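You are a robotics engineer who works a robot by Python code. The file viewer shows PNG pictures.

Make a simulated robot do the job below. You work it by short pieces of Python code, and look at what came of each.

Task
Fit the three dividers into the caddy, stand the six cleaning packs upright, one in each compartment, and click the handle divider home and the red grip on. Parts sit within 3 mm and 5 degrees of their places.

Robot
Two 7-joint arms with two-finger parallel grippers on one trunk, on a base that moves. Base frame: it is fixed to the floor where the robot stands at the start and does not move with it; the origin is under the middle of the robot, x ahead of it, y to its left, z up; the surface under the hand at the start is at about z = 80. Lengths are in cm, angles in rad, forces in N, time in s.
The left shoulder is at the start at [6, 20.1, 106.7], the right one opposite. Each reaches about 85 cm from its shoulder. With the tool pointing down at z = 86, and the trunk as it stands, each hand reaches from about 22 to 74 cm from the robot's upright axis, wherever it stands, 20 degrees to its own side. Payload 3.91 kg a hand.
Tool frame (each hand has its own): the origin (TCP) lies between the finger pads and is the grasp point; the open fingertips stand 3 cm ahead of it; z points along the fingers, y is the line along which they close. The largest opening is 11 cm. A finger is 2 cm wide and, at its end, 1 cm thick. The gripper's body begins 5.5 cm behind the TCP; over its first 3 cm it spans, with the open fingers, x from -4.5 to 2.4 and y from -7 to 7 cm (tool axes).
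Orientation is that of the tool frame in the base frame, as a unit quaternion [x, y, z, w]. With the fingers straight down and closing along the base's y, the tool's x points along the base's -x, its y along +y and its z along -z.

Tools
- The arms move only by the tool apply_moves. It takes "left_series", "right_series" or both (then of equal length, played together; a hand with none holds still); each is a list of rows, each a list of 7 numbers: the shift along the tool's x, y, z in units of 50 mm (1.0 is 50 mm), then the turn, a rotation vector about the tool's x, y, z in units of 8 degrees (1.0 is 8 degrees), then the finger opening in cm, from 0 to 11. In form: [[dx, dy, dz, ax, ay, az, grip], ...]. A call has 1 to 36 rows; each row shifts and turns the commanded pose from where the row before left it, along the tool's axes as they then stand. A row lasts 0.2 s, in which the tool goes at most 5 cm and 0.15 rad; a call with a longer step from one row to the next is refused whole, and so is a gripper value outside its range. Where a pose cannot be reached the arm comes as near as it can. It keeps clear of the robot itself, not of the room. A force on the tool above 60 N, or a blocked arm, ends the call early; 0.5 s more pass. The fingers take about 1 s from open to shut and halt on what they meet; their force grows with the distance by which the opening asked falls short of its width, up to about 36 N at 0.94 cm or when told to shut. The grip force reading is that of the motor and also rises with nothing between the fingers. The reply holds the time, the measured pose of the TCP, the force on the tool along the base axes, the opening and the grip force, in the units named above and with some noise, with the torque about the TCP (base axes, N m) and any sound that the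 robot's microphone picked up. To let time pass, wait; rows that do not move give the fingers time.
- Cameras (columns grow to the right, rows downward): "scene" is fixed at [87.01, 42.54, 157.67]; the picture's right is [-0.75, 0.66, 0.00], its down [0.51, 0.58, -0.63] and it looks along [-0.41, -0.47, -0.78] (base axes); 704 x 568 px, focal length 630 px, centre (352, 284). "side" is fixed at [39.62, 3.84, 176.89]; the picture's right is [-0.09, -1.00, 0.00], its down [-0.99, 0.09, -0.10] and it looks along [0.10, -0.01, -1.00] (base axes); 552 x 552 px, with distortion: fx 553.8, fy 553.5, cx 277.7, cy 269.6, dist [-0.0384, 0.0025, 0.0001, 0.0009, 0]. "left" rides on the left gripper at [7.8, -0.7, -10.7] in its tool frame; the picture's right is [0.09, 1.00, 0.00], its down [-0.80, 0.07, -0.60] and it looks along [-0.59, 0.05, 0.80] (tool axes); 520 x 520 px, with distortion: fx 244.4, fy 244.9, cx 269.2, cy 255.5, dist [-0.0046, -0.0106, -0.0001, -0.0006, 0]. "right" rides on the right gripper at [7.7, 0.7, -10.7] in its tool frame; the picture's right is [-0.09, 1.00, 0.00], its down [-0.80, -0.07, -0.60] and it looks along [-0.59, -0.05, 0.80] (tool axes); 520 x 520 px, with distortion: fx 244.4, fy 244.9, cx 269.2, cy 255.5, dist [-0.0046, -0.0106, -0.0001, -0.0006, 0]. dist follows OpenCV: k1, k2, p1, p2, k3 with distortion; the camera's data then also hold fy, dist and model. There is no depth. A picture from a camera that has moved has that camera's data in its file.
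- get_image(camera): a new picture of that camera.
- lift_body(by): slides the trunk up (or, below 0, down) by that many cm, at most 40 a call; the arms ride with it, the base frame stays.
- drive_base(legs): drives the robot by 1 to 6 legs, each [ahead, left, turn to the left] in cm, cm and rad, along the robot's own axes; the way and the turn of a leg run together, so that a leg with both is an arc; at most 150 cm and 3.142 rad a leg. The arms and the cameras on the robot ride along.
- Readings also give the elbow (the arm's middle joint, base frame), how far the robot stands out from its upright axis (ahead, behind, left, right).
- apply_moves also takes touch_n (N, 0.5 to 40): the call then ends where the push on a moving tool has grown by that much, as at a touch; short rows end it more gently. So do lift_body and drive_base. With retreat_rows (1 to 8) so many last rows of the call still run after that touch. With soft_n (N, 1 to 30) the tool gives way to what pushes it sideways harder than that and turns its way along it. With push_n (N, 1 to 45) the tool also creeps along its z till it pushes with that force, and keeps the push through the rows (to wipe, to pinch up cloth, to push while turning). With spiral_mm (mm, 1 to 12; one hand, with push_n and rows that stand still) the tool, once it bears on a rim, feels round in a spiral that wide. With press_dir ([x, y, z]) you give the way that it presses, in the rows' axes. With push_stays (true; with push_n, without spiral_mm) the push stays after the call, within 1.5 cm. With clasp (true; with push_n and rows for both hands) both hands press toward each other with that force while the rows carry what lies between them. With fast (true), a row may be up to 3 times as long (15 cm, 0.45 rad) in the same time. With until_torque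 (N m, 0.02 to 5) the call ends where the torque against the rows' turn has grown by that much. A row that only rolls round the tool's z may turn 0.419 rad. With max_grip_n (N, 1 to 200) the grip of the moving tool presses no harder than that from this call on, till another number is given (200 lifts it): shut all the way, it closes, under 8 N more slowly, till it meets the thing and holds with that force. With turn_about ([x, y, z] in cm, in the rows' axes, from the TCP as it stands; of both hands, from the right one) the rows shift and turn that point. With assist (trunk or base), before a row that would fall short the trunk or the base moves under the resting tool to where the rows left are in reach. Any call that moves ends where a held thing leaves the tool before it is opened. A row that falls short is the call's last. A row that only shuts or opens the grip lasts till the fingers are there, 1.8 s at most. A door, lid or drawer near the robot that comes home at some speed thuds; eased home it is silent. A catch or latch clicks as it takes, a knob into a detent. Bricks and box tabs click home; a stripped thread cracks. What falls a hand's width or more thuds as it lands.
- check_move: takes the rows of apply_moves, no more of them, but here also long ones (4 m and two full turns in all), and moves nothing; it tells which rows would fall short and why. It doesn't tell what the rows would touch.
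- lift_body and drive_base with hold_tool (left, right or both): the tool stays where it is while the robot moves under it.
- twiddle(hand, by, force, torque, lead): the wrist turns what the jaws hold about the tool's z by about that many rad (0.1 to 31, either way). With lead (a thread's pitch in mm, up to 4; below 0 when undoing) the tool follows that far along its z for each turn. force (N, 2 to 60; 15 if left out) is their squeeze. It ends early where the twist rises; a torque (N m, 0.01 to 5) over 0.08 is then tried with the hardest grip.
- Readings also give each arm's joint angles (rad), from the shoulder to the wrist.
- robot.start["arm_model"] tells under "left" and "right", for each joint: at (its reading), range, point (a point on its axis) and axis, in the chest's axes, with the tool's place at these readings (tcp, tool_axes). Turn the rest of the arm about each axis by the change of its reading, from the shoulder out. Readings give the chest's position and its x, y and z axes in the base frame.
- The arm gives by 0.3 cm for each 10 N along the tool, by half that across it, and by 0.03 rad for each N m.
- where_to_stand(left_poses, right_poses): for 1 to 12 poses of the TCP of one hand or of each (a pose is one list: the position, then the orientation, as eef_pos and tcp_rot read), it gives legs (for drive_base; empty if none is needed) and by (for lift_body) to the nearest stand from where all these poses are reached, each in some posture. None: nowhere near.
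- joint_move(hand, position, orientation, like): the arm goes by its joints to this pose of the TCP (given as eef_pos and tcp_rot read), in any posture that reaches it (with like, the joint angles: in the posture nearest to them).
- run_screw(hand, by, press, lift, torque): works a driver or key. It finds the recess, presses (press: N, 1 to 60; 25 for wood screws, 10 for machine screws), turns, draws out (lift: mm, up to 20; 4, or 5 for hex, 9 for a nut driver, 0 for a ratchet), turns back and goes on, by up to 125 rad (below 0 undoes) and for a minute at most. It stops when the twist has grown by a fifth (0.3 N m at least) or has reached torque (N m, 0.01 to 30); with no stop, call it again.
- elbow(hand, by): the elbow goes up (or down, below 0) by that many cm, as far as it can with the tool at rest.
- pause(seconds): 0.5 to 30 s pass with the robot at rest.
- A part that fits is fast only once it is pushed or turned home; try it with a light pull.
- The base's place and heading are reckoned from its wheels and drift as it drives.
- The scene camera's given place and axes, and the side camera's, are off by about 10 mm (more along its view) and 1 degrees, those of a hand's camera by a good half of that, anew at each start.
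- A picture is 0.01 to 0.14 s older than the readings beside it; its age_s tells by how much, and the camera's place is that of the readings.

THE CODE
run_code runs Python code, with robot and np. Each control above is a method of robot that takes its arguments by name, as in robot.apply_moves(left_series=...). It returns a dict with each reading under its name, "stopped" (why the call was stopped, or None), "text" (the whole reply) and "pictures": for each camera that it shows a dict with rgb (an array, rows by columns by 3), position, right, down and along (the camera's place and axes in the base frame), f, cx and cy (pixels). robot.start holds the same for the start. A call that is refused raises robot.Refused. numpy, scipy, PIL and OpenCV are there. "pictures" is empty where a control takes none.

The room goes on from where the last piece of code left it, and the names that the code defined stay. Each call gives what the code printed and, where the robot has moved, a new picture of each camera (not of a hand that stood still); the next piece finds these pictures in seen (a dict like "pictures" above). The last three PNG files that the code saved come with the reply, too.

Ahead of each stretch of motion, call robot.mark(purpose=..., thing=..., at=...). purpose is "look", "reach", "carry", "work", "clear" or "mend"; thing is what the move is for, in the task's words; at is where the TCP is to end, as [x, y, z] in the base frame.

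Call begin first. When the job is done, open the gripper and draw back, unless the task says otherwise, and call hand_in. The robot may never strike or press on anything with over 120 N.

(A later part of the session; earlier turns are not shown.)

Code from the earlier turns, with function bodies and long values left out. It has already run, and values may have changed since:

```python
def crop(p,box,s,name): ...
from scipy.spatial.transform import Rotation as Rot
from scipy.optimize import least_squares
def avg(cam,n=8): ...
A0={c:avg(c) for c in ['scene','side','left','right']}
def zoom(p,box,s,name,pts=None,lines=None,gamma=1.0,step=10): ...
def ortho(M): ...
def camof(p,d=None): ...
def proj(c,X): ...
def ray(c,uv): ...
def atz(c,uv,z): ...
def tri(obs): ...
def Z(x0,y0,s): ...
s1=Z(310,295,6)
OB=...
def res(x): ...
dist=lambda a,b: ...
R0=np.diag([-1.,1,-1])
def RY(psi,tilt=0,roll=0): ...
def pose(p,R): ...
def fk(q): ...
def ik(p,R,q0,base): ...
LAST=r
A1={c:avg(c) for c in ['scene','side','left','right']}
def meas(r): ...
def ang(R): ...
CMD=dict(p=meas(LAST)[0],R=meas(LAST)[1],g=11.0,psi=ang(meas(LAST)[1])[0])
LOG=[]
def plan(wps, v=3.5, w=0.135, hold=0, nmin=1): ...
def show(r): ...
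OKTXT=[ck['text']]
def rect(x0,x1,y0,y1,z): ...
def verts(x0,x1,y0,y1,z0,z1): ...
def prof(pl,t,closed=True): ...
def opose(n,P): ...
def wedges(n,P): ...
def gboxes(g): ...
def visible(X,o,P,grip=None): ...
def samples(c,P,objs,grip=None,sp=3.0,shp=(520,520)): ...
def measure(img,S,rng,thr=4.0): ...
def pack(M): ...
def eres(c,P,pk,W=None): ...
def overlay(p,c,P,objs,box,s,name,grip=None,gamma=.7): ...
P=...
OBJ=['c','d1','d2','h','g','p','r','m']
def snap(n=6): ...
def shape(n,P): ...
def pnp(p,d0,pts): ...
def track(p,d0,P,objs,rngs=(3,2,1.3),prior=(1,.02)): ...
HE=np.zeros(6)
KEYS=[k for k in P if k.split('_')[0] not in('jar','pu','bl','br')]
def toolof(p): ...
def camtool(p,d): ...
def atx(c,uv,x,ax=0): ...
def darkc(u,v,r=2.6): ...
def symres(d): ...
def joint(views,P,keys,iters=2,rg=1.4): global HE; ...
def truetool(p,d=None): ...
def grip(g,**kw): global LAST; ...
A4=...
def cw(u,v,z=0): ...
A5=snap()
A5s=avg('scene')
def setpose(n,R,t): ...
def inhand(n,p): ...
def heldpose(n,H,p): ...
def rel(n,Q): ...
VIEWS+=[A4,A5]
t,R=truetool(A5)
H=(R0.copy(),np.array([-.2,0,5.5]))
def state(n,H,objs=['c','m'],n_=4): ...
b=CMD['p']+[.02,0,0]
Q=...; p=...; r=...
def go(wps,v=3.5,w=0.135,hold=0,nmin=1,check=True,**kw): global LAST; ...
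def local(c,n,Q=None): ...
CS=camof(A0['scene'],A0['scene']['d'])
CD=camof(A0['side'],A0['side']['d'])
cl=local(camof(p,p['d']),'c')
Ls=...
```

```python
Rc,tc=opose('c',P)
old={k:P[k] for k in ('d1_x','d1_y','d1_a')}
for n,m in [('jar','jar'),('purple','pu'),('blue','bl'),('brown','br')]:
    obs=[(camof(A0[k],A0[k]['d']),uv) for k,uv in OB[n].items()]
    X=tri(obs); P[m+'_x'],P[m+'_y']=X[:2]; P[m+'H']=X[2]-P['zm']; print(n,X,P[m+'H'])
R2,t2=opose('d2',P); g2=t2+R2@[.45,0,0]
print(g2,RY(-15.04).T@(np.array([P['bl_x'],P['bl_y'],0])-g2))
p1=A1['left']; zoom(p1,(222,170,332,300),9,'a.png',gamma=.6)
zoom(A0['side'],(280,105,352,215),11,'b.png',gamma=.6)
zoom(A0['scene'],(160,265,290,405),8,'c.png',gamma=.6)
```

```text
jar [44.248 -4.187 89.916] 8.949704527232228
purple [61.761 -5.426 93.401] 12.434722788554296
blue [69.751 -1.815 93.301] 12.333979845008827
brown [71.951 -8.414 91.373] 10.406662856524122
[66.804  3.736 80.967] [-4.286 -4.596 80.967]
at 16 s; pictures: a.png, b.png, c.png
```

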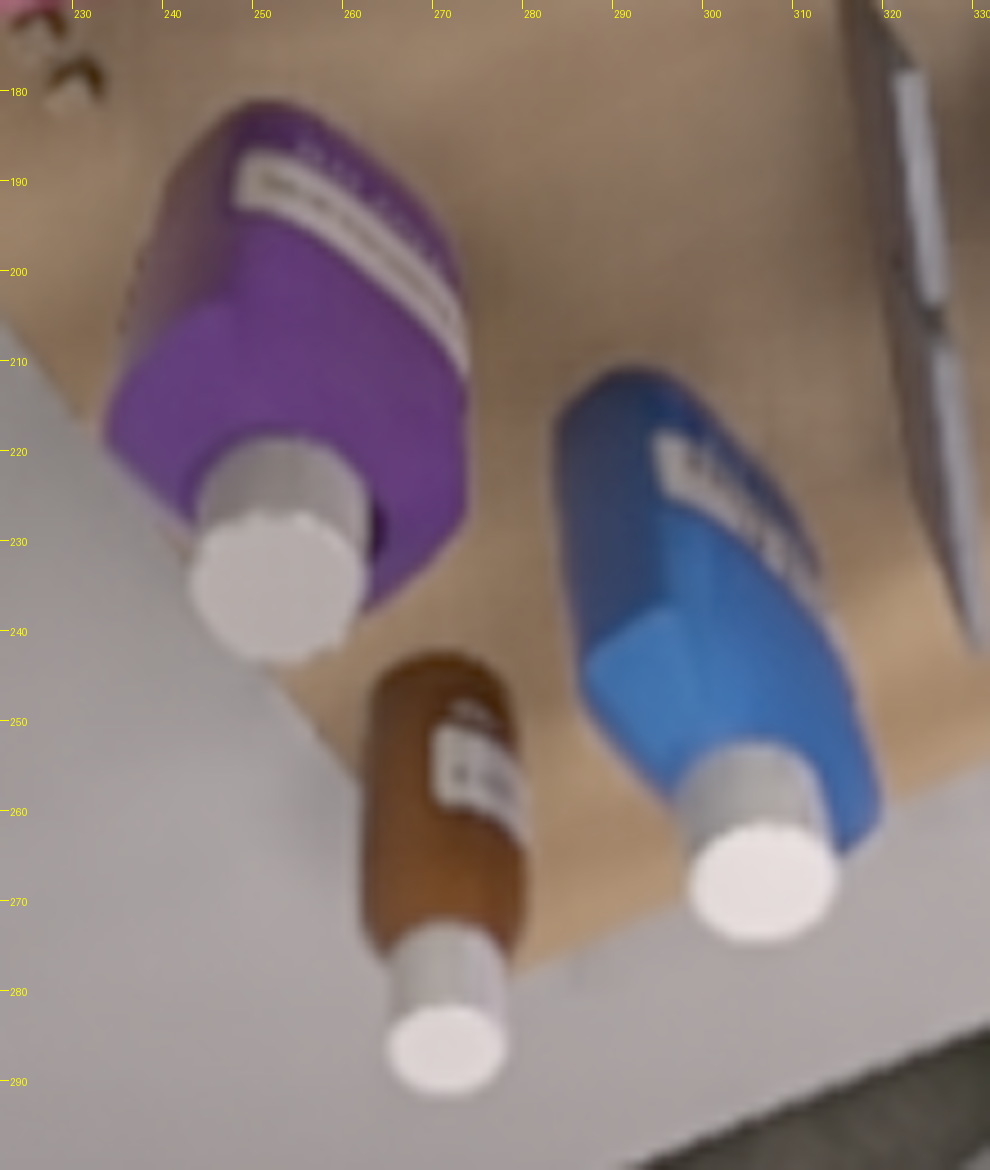

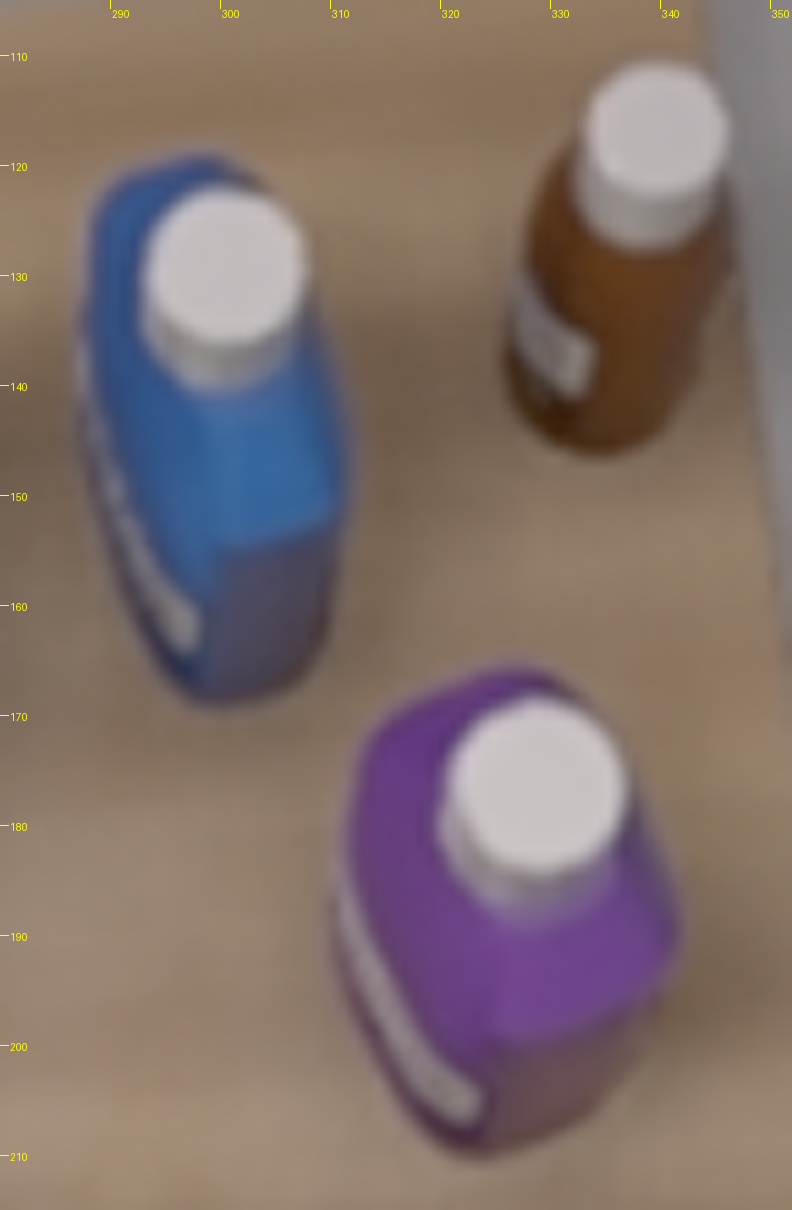

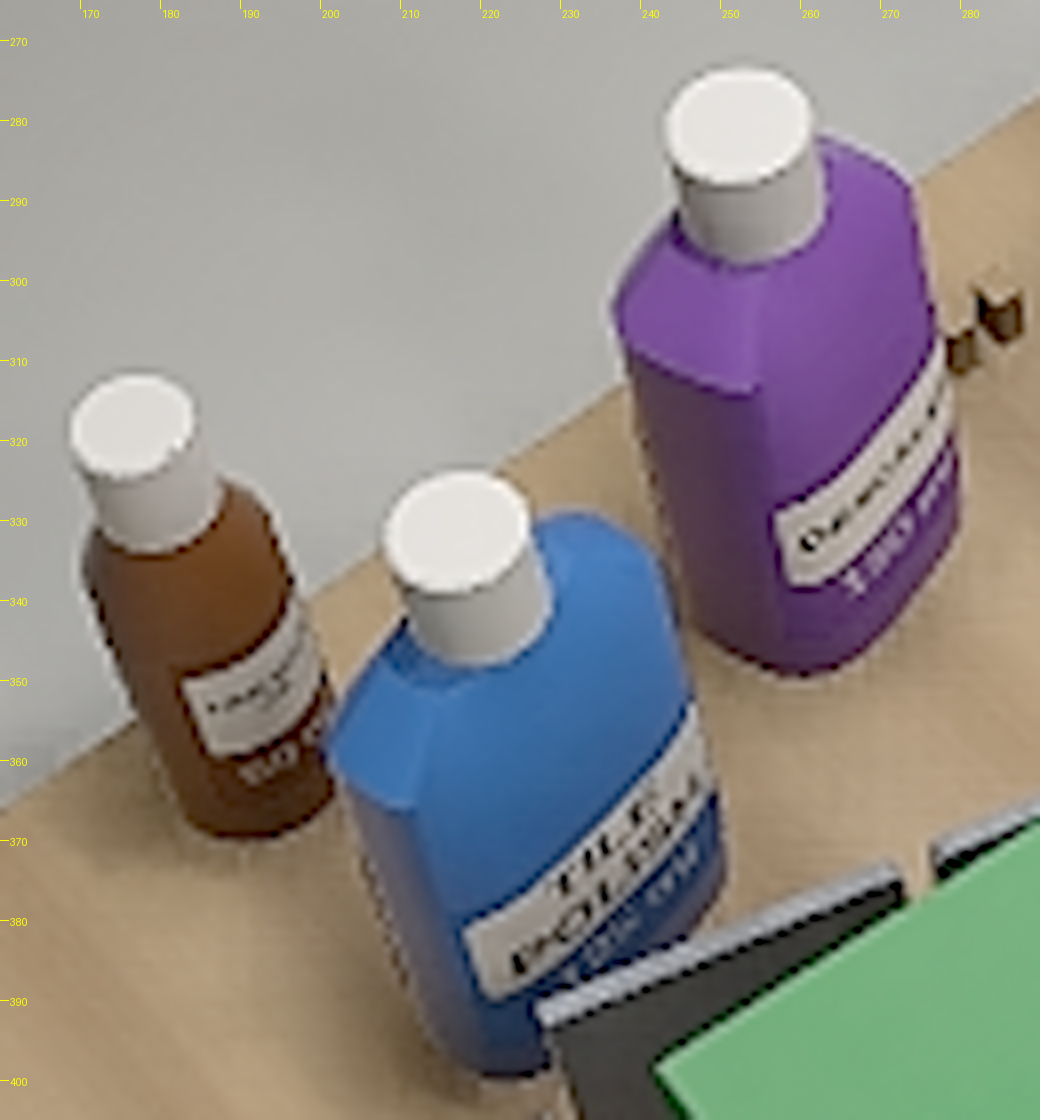

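```python
for v_ in VIEWS: v_.setdefault('over',{})
PSTART=dict(P)
P.update(setpose('d1',Rc,cw(0,3.92,P['zm']+.6)))
robot.mark(purpose='clear',thing='first cross divider',at=[53.26,20.4,92])
grip(1.7)
robot.mark(purpose='reach',thing='second cross divider',at=[66.8,3.74,86.8])
b=CMD['p'].copy()
r=go([([b[0],b[1],91.2],4.3,None),([57,15,96.5],-2,None),([65.5,4.3,96.5],-14,None),([g2[0],g2[1],94],-15.04,None),([g2[0],g2[1],91],-15.04,None)])
B1=snap(); B1['d']=track(B1,HE,P,['c','m','g','p','d2','h'],prior=(.1,.003)); t,R=truetool(B1); print(t,ang(R),B1['d']-HE); print(inhand('d2',B1))
overlay(B1,camof(B1,B1['d']),P,OBJ,(0,0,520,320),2.6,'c.png',grip=(*B1['tool'],1.7))
```

```text
t 16.8 pos [53.2  20.47 87.15] ang [3.898 0.008 0.229] | cmd [53.257 20.408 87.09 ] [ 4.3  0.  -0. ] 
  F [0.6, 0.3, 0.0] T [0.02, -0.02, -0.02] grip 1.75 0.0 stop None q [0.293, 0.326, -0.394, 2.189, -0.342, 0.456, 0.307] chest [7.03, 4.92, 106.67]
   ['left_mean force: [0.72, 0.16, -0.09]', "left joints allow a turn about the tool's z of: [3.84, -4.014]"]
t 19.7 pos [66.86  3.87 90.91] ang [-15.174   0.083   0.242] | cmd [66.804  3.736 91.   ] [-15.04   0.    -0.  ] 
  F [-0.3, 0.2, 0.4] T [0.03, -0.02, 0.01] grip 1.75 0.0 stop None q [0.094, 0.632, -0.197, 1.581, -0.29, 0.867, 0.269] chest [7.06, 4.86, 106.71]
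   ["left joints allow a turn about the tool's z of: [3.665, -3.665]"]
[66.804  3.816 90.943] [-15.23    0.117   0.223] [ 0.02   0.103  0.111  0.002 -0.001  0.   ]
(array([[ 1.   , -0.003,  0.002],
       [-0.003, -1.   , -0.004],
       [ 0.002,  0.004, -1.   ]]), array([-0.492, -0.037,  9.975]))
at 20 s; pictures: scene, left, side, c.png
```

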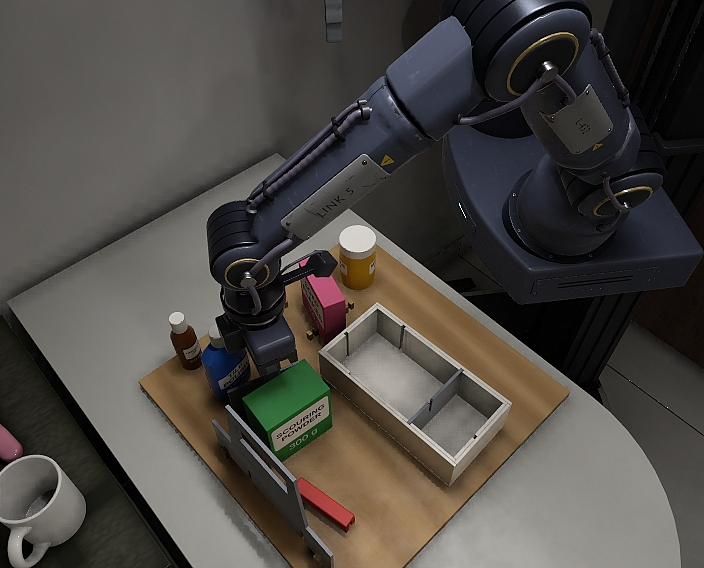

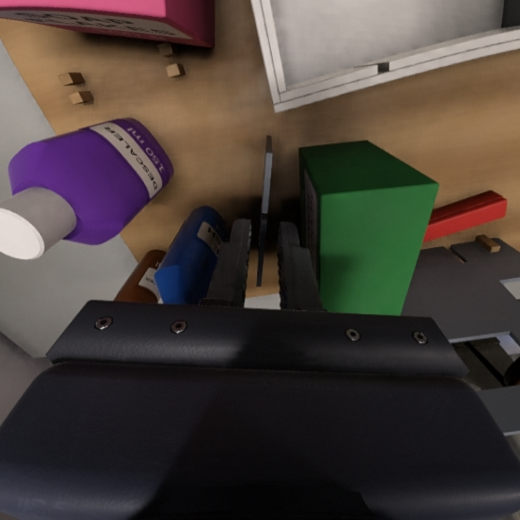

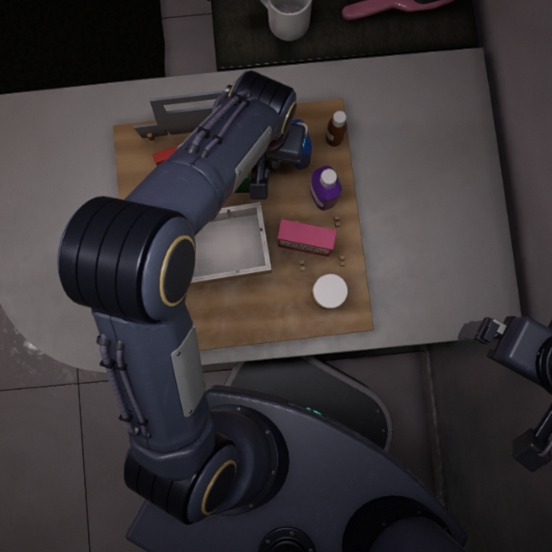

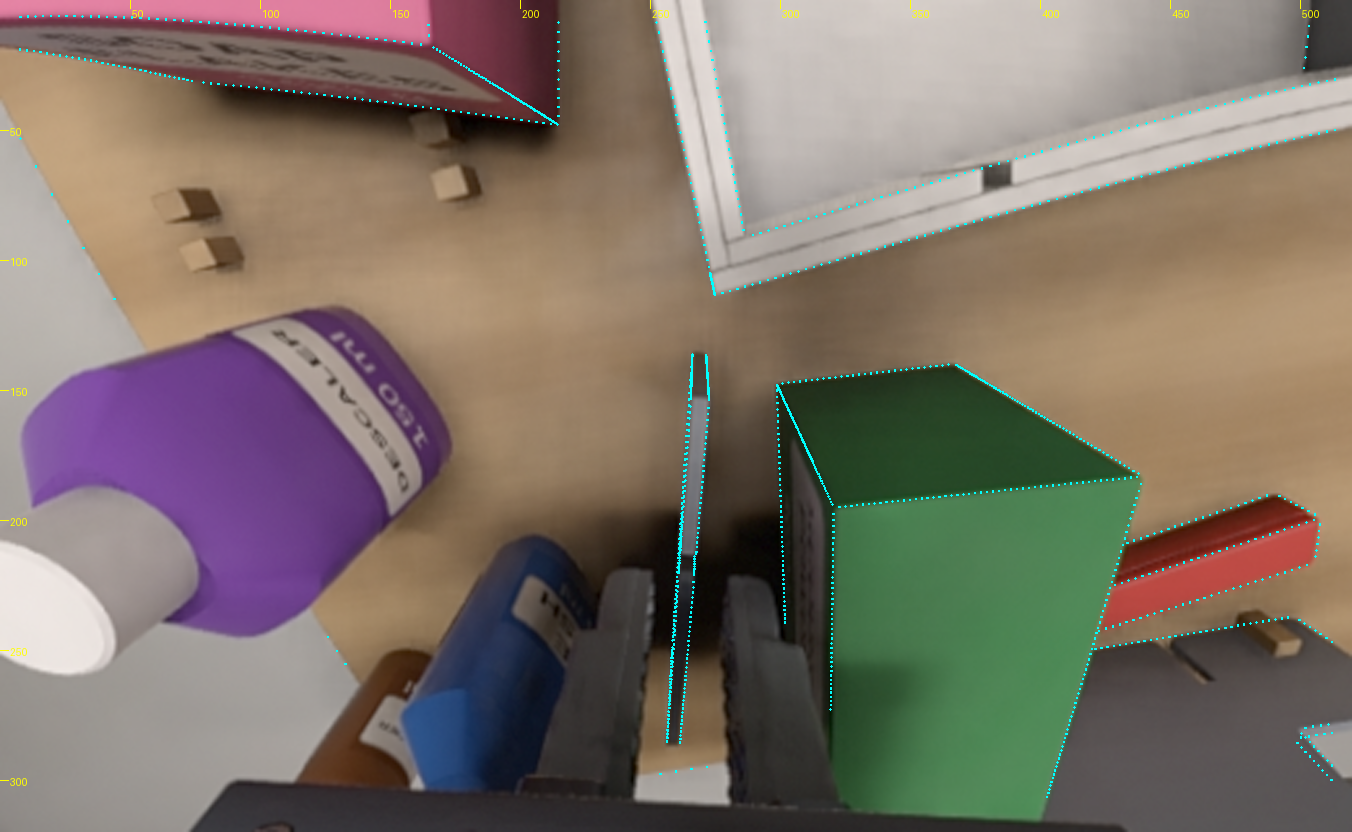

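```python
r=go([([g2[0],g2[1]-.03,86.9],-15.04,None)],v=1.6)
grip(0)
B2=snap(); B2['d']=track(B2,HE,P,['c','m','g','p','h'],prior=(.1,.003)); Hm=inhand('d2',B2); print(Hm)
H=(np.diag([1.,-1,-1]),np.array([Hm[1][0],0,Hm[1][2]]))
assert 0.2<LAST['left_grip_width']<.5
zh=P['zm']+P['ch']+.5+H[1][2]; tg=cw(-H[1][0],-5.92,zh); b=CMD['p'].copy()
robot.mark(purpose='carry',thing='second cross divider',at=[float(tg[0]),float(tg[1]),87.5])
r=go([([b[0],b[1],98],-15.04,None),([64.5,5,100.8],-35,None),([57,9,100],-135,None),([tg[0],tg[1],96.5],-175,None),(tg,-176.3,None)],w=.145)
B3,Q=state('d2',H,['c','m','g','p']); B3s=avg('scene')
overlay(B3,camof(B3,B3['d']),Q,['c','d2'],(230,120,310,240),10,'a.png',grip=(*B3['tool'],.4))
overlay(B3s,CS,Q,['c','d2'],(330,300,420,390),12,'b.png')
```

```text
t 21.1 pos [66.84  3.69 86.84] ang [-15.174  -0.03    0.227] | cmd [66.804  3.706 86.9  ] [-15.04   0.    -0.  ] 
  F [1.1, 0.4, -1.1] T [-0.02, 0.0, 0.04] grip 1.75 0.0 stop None q [0.12, 0.716, -0.202, 1.587, -0.291, 0.773, 0.271] chest [7.07, 4.86, 106.7]
   ["left joints allow a turn about the tool's z of: [3.665, -3.665]"]
t 21.8 pos [66.79  3.67 86.86] ang [-15.174   0.083   0.242] | cmd [66.804  3.706 86.9  ] [-15.04   0.    -0.  ] 
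  F [0.9, 0.2, -0.6] T [0.01, 0.01, -0.01] grip 0.35 36.3 stop None q [0.12, 0.716, -0.202, 1.587, -0.291, 0.775, 0.271] chest [7.06, 4.86, 106.7]
   ['left_mean force: [0.12, 0.16, 0.02]', "left joints allow a turn about the tool's z of: [3.665, -3.665]"]
(array([[ 1.   , -0.002,  0.003],
       [-0.002, -1.   , -0.002],
       [ 0.003,  0.002, -1.   ]]), array([-0.418,  0.047,  5.915]))
t 27.8 pos [54.39 10.67 93.75] ang [-176.331    0.118    0.111] | cmd [54.508 10.68  93.773] [-176.3    0.    -0. ] 
  F [-0.2, -0.5, -0.6] T [0.01, 0.0, -0.01] grip 0.32 36.1 stop None q [0.377, 0.253, 0.131, 2.089, -0.545, 0.785, -2.34] chest [7.02, 4.89, 106.7]
   ["left joints allow a turn about the tool's z of: [0.698, -6.283]"]
rel (array([-0.037, -5.892,  6.855]), array([-0.204, -0.081,  0.12 ])) tool [54.461 10.691 93.737] [-176.295    0.081    0.12 ] d [ 0.011 -0.064 -0.008] [-2.964 -0.316 -0.808]
at 28 s; pictures: scene, left, side, a.png, b.png
```

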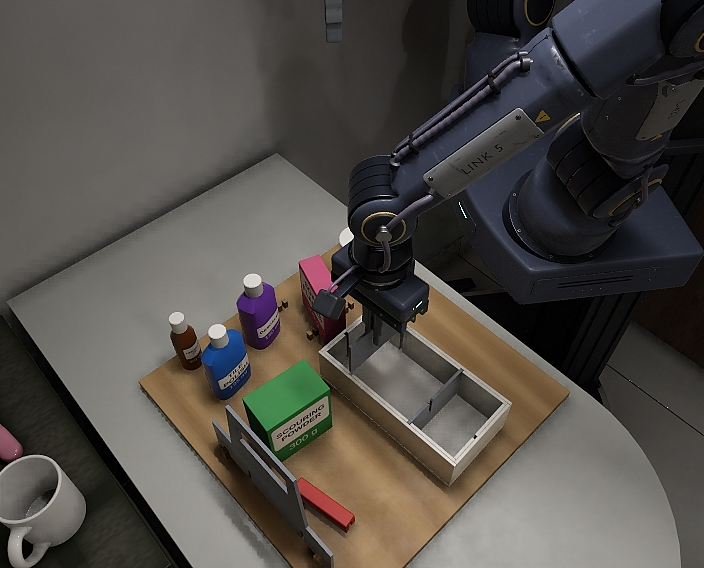

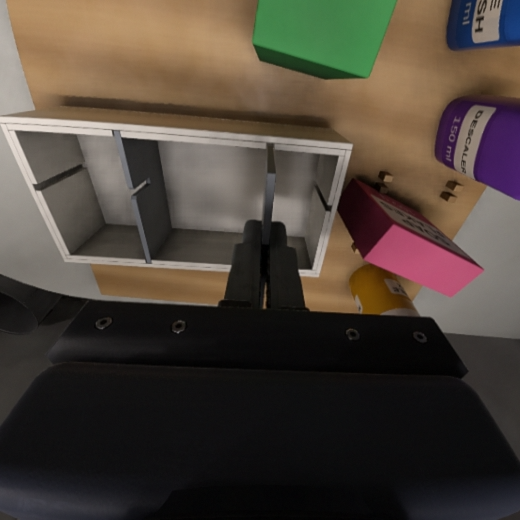

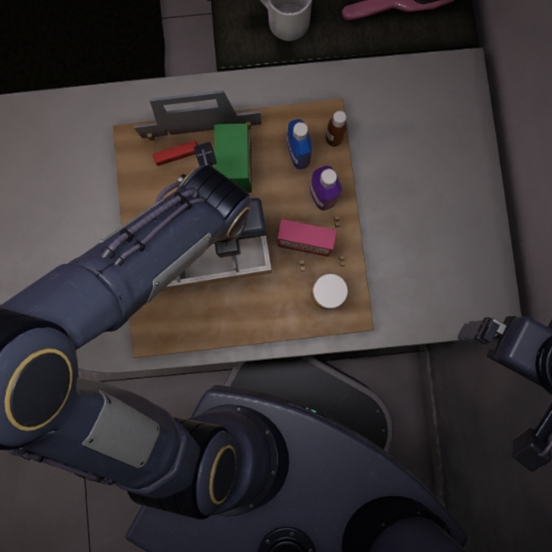

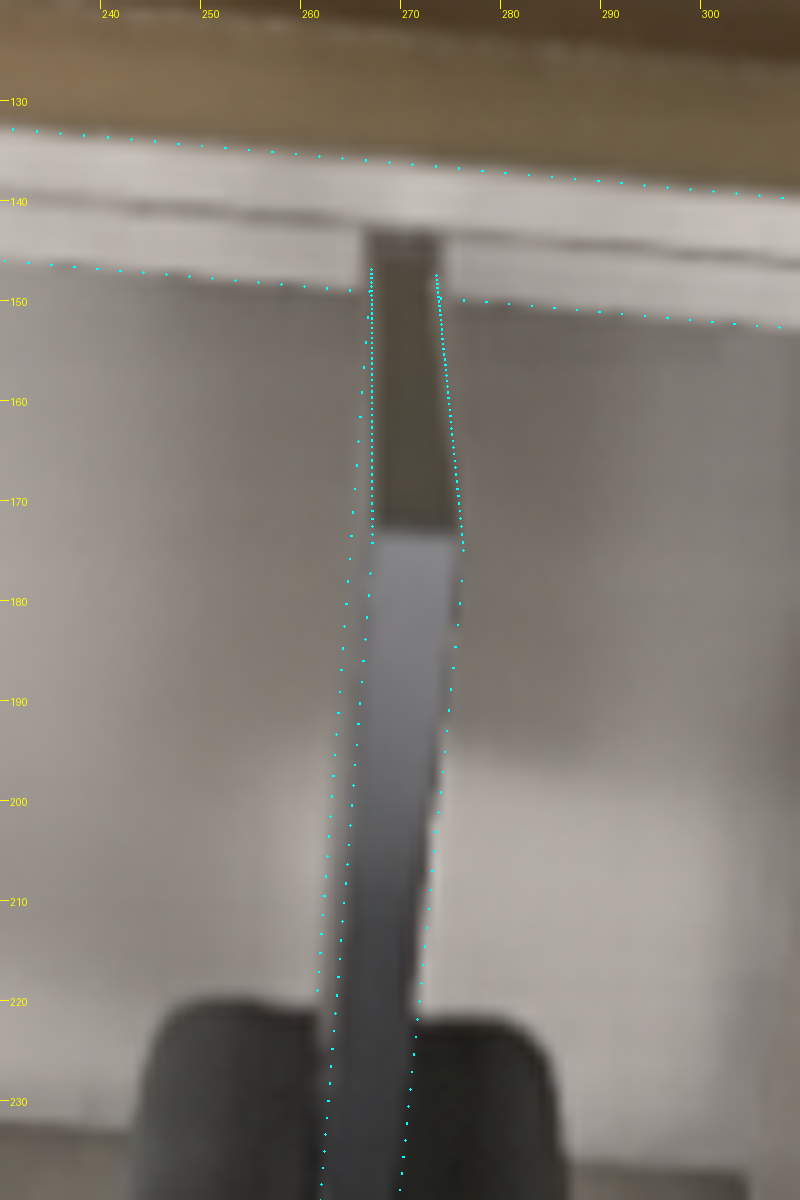

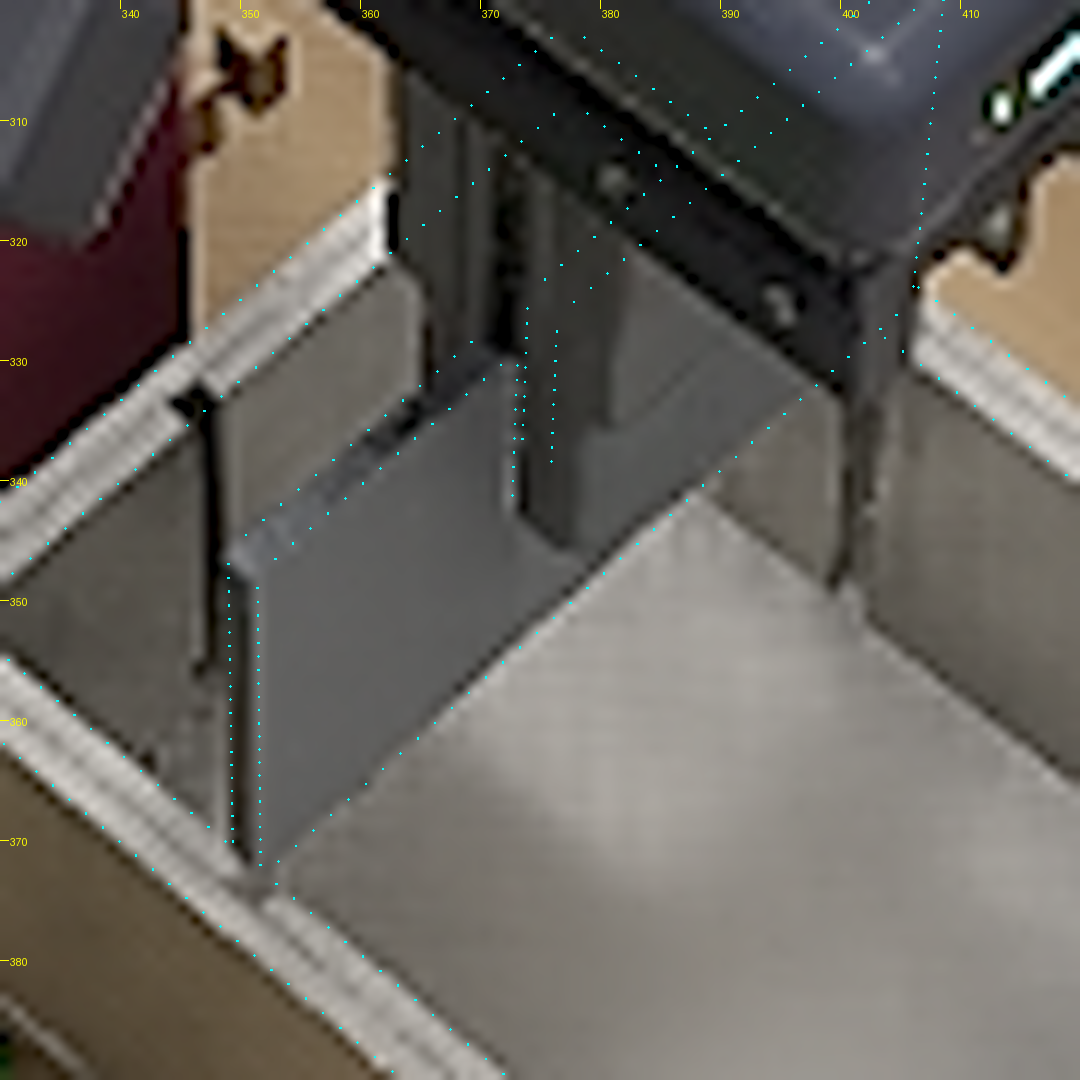

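```python
b=CMD['p']+[0,-.02,0]
r=go([(b+[0,0,-.3],-176.15,None),(b+[0,0,-6.55],-176.15,None)],v=.45,touch_n=5)
B4,Q=state('d2',H,['c','m','g','p'])
```

```text
t 31.8 pos [54.5  10.54 87.5 ] ang [-176.331    0.118    0.111] | cmd [54.508 10.66  87.5  ] [-176.15    0.     -0.  ] 
  F [0.0, 0.5, -0.5] T [-0.01, -0.01, -0.01] grip 0.32 36.6 stop stopped in row 17 (left hand): the force on the tool changed by as much as was asked; the commanded pose now lies on the row's line, as far along as the tool got q [0.377, 0.421, 0.059, 2.119, -0.679, 0.593, -2.231] chest [7.04, 4.89, 106.7]
   ["left joints allow a turn about the tool's z of: [0.873, -6.283]", "stopped in row 17 (left hand): the force on the tool changed by as much as was asked; the commanded pose now lies on the row's line, as far along as the tool got"]
rel (array([-0.028, -5.911,  0.635]), array([-0.221, -0.456,  0.256])) tool [54.434 10.656 87.52 ] [-176.312    0.456    0.256] d [0.096 0.137 0.094] [ 2.617 -2.484  0.036]
at 32 s; pictures: scene, left, side
```

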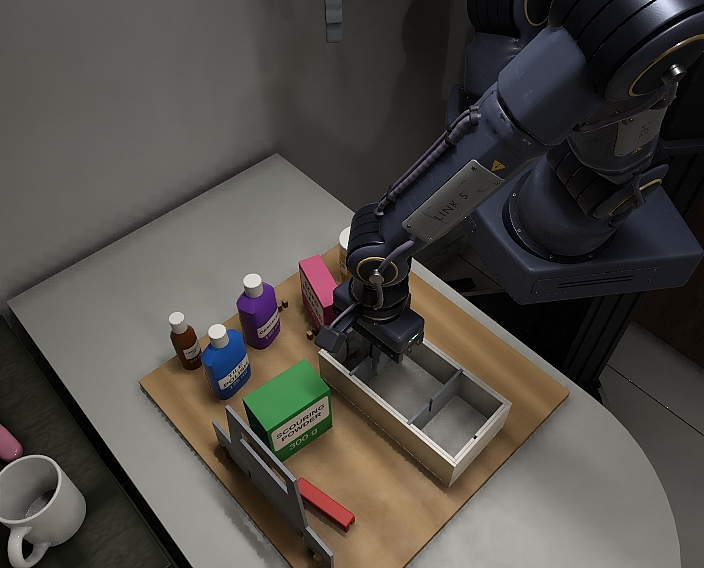

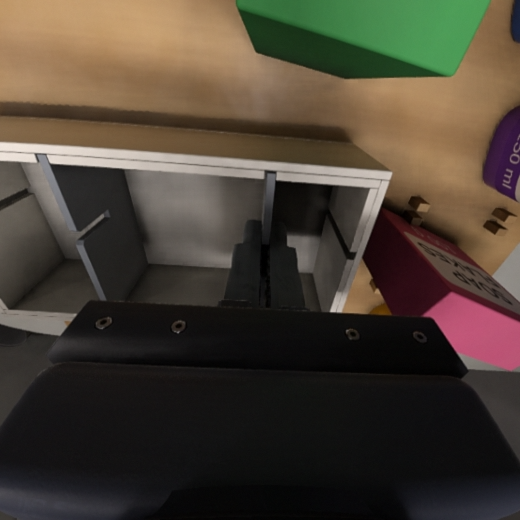

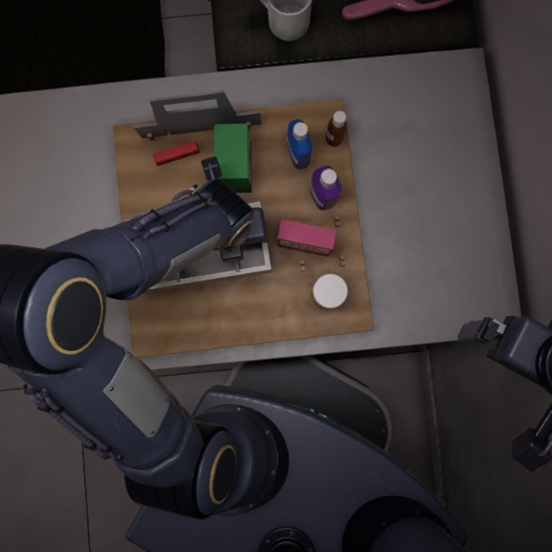

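```python
P.update(setpose('d2',Rc,cw(0,-5.92,P['zm']+.6)))
b=CMD['p'].copy()
robot.mark(purpose='clear',thing='second cross divider',at=[float(b[0]),float(b[1]),92])
grip(1.9)
Rh,th=opose('h',P); gh=th+Rh@[0,0,12.5]; ph=th+Rh@[0,0,20.6]; print(gh,ph)
robot.mark(purpose='reach',thing='handle divider',at=list(map(float,gh)))
ah=(P['h_a']-180,0,-1.35)
r=go([([b[0],b[1],92],-176.15,None),([61,12,101.5],-140,None),([72,14.5,104],(-95,0,-1),None),(ph,ah,None)],w=.145)
H1=snap(); H1['d']=track(H1,HE,P,['c','m','g','r','h'],prior=(.1,.003)); t,R=truetool(H1); print(t,ang(R),H1['d']-HE); print(inhand('h',H1))
overlay(H1,camof(H1,H1['d']),P,OBJ,(0,0,520,320),2.6,'c.png',grip=(*H1['tool'],1.9))
```

```text
t 32.6 pos [54.52 10.59 87.53] ang [-176.331    0.118    0.111] | cmd [54.508 10.66  87.5  ] [-176.15    0.     -0.  ] 
  F [-0.1, 0.1, 0.3] T [0.03, -0.01, -0.01] grip 1.93 0.1 stop None q [0.38, 0.421, 0.059, 2.117, -0.677, 0.595, -2.236] chest [7.03, 4.89, 106.7]
   ['left_mean force: [0.04, -0.07, -0.29]', "left joints allow a turn about the tool's z of: [0.873, -6.283]"]
[75.472 15.147 93.463] [ 75.282  15.143 101.561]
t 36.5 pos [ 75.25  15.21 101.44] ang [-89.029  -0.172  -1.133] | cmd [ 75.282  15.143 101.561] [-88.772   0.     -1.35 ] 
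  F [-0.6, -0.1, 0.5] T [0.0, -0.03, -0.02] grip 1.93 0.1 stop None q [0.382, 0.543, -0.068, 1.201, -0.298, 1.239, -1.319] chest [7.07, 4.89, 106.7]
   ["left joints allow a turn about the tool's z of: [1.92, -5.061]"]
[ 75.371  15.313 101.544] [-89.19   -0.024  -0.947] [ 0.19   0.09  -0.012  0.    -0.002 -0.002]
(array([[ 1.   , -0.007, -0.001],
       [-0.007, -1.   , -0.007],
       [-0.001,  0.007, -1.   ]]), array([-0.157,  0.054, 20.581]))
at 37 s; pictures: scene, left, side, c.png
```

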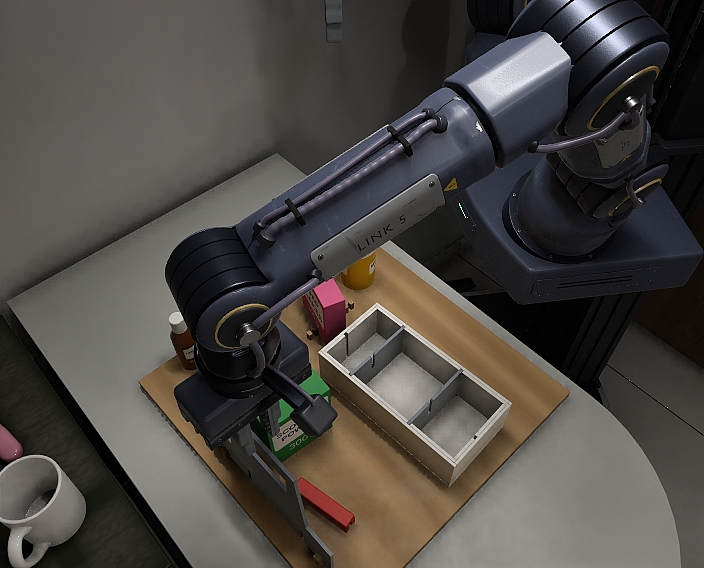

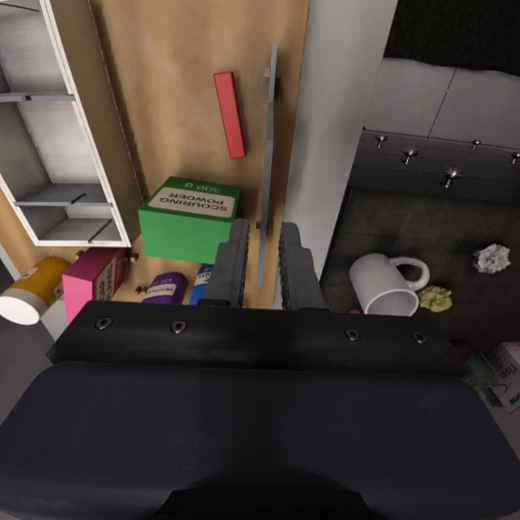

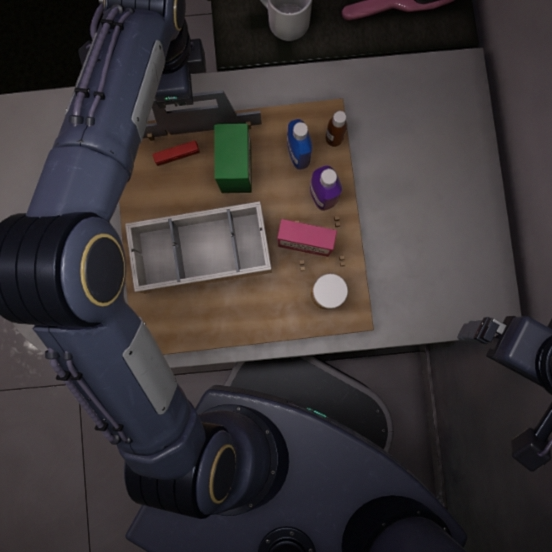

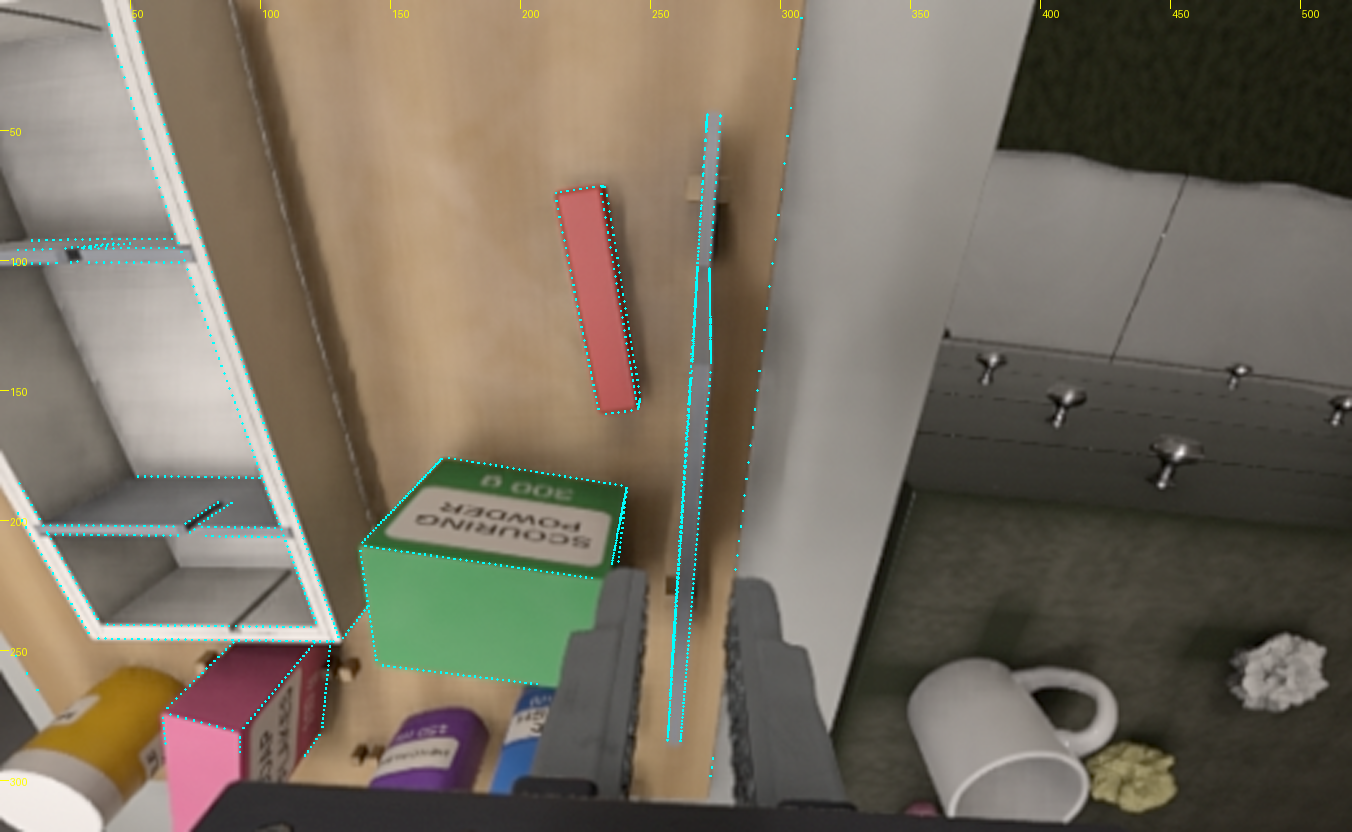

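```python
H1s=avg('scene'); H1d=avg('side')
def fitobj(n,views,keys,Q,rngs=(2,1.3,1.3),extra=None):
    Q=dict(Q)
    for k in keys: Q.setdefault(k,0)
    for rg in rngs:
        PK=[]
        for p,c in views:
            S=samples(c,Q,[n],(*p['tool'],p['g']) if 'tool' in p else None,shp=p['rgb'].shape,sp=2)
            if 'mask' in p: S=[s for s in S if not p['mask'](*s[3])]
            PK.append(pack(measure(p['rgb'],S,rg)))
        x0=np.array([Q[k] for k in keys])
        s=least_squares(lambda x:np.concatenate([eres(c,{**Q,**dict(zip(keys,x))},pk) for (p,c),pk in zip(views,PK)]+[(x-x0)/1]),x0)
        Q.update(zip(keys,s.x))
    return {k:float(Q[k]) for k in keys}
ck=['c_x','c_y','c_a']
print([P[k] for k in ck],fitobj('c',[(A0['scene'],CS),(A0['side'],CD)],ck,PSTART),fitobj('c',[(H1s,CS),(H1d,CD)],ck,P))
ah=(-88.5,0,-1.5)
r=go([(gh+[-.06,-.1,0],ah,None)],v=2.2)
grip(0)
H2=snap(); H2['d']=track(H2,HE,P,['c','m','g','r'],prior=(.1,.003)); Hm=inhand('h',H2); print(Hm)
```

```text
[np.float64(53.68661132481848), np.float64(16.557284987972587), np.float64(3.9093513088910066)] {'c_x': 53.68862818316166, 'c_y': 16.56154081016654, 'c_a': 3.908831611095578} {'c_x': 53.742757341045525, 'c_y': 16.58973222151356, 'c_a': 3.989220750595359}
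t 38.1 pos [75.37 14.95 93.39] ang [-88.704  -0.017  -1.458] | cmd [75.412 15.047 93.463] [-88.5   0.   -1.5] 
  F [0.2, 0.2, -0.5] T [0.02, 0.02, 0.02] grip 1.93 0.0 stop None q [0.421, 0.642, -0.08, 1.293, -0.309, 1.033, -1.295] chest [7.08, 4.89, 106.7]
   ["left joints allow a turn about the tool's z of: [1.92, -5.061]"]
t 38.9 pos [75.3  15.16 93.55] ang [-88.705  -0.098  -1.539] | cmd [75.412 15.047 93.463] [-88.5   0.   -1.5] 
  F [1.1, 0.2, -0.4] T [0.01, -0.1, -0.02] grip 0.36 36.1 stop None q [0.421, 0.641, -0.08, 1.293, -0.309, 1.033, -1.297] chest [7.08, 4.89, 106.7]
   ['left_mean force: [0.61, 0.03, 0.21]', "left joints allow a turn about the tool's z of: [1.92, -5.061]"]
(array([[ 1.   , -0.001,  0.002],
       [-0.001, -1.   ,  0.001],
       [ 0.002, -0.001, -1.   ]]), array([-0.079, -0.054, 12.622]))
at 39 s; pictures: scene, left, side
```

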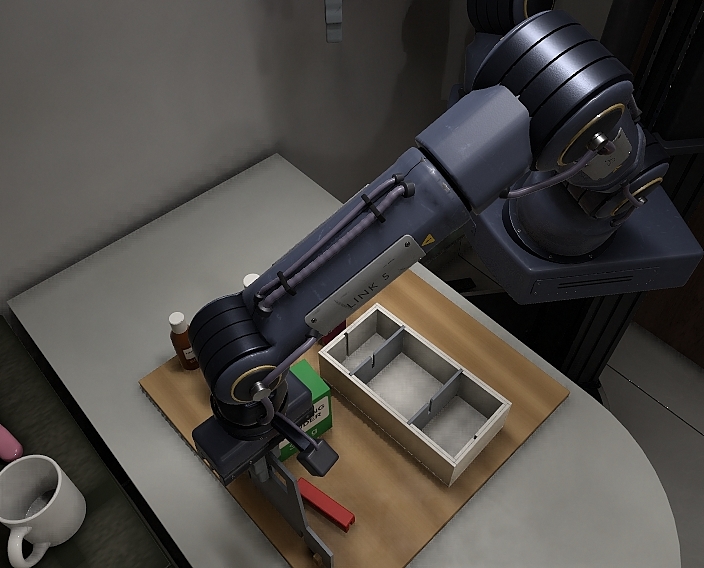

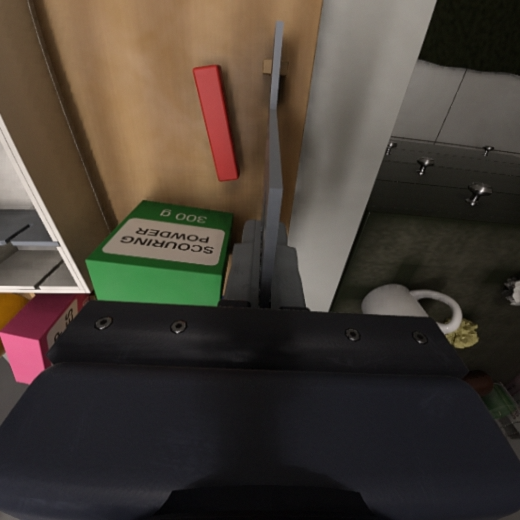

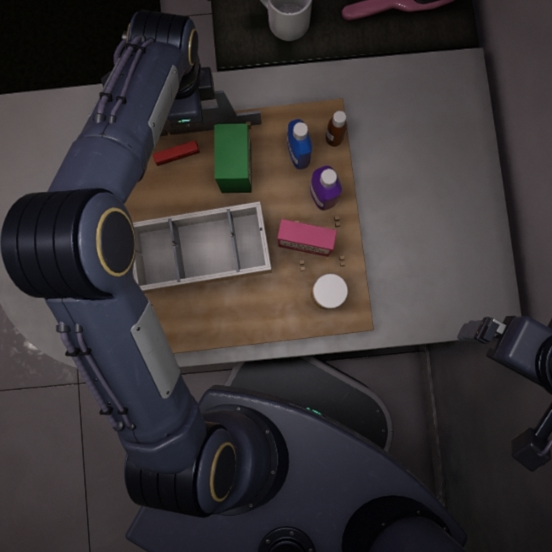

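```python
PRE=dict(P)
P.update(fitobj('c',[(H1s,CS),(H1d,CD)],ck,P))
def seatcross():
    Rc,tc=opose('c',P); P.update(setpose('d1',Rc,cw(0,3.92,P['zm']+.6))); P.update(setpose('d2',Rc,cw(0,-5.92,P['zm']+.6)))
seatcross()
H=(np.diag([1.,-1,-1]),np.array([Hm[1][0],0,Hm[1][2]]))
zh=P['zm']+P['ch']+.55+H[1][2]; tg=cw(1.11,H[1][0],zh); b=CMD['p'].copy()
robot.mark(purpose='carry',thing='handle divider',at=[float(tg[0]),float(tg[1]),94.5])
r=go([(b+[-.08,0,4],ah,None),(b+[-.3,0,10],(-88,0,-1),None),([72,15.3,106],-65,None),([57,16.4,105.6],70,None),([tg[0],tg[1],103],93,None),(tg,94.25,None)],w=.148)
H3,Q=state('h',H,['c','m','g','p','d1','d2']); H3s=avg('scene'); H3d=avg('side')
overlay(H3,camof(H3,H3['d']),Q,['c','h'],(220,0,320,240),5,'a.png',grip=(*H3['tool'],.4))
overlay(H3s,CS,Q,['c','h'],(315,280,515,480),6,'b.png')
overlay(H3d,CD,Q,['c','h'],(118,180,288,300),8,'c.png')
```

```text
t 45.0 pos [ 54.95  16.69 100.51] ang [94.05 -0.09 -0.24] | cmd [ 54.856  16.588 100.529] [94.25  0.   -0.  ] 
  F [-0.5, -0.4, -0.4] T [-0.01, -0.01, 0.02] grip 0.36 36.0 stop None q [0.0, 0.04, -0.387, 2.019, -0.372, 0.983, 2.049] chest [7.01, 4.91, 106.7]
   ["left joints allow a turn about the tool's z of: [5.061, -0.873]"]
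rel (array([1.083, 0.085, 6.962]), array([-89.964,  -0.076,  -0.312])) tool [ 54.89   16.692 100.551] [94.025  0.076 -0.312] d [-0.126 -0.022 -0.025] [-1.    -0.506  1.667]
at 45 s; pictures: scene, left, side, a.png, b.png, c.png
```

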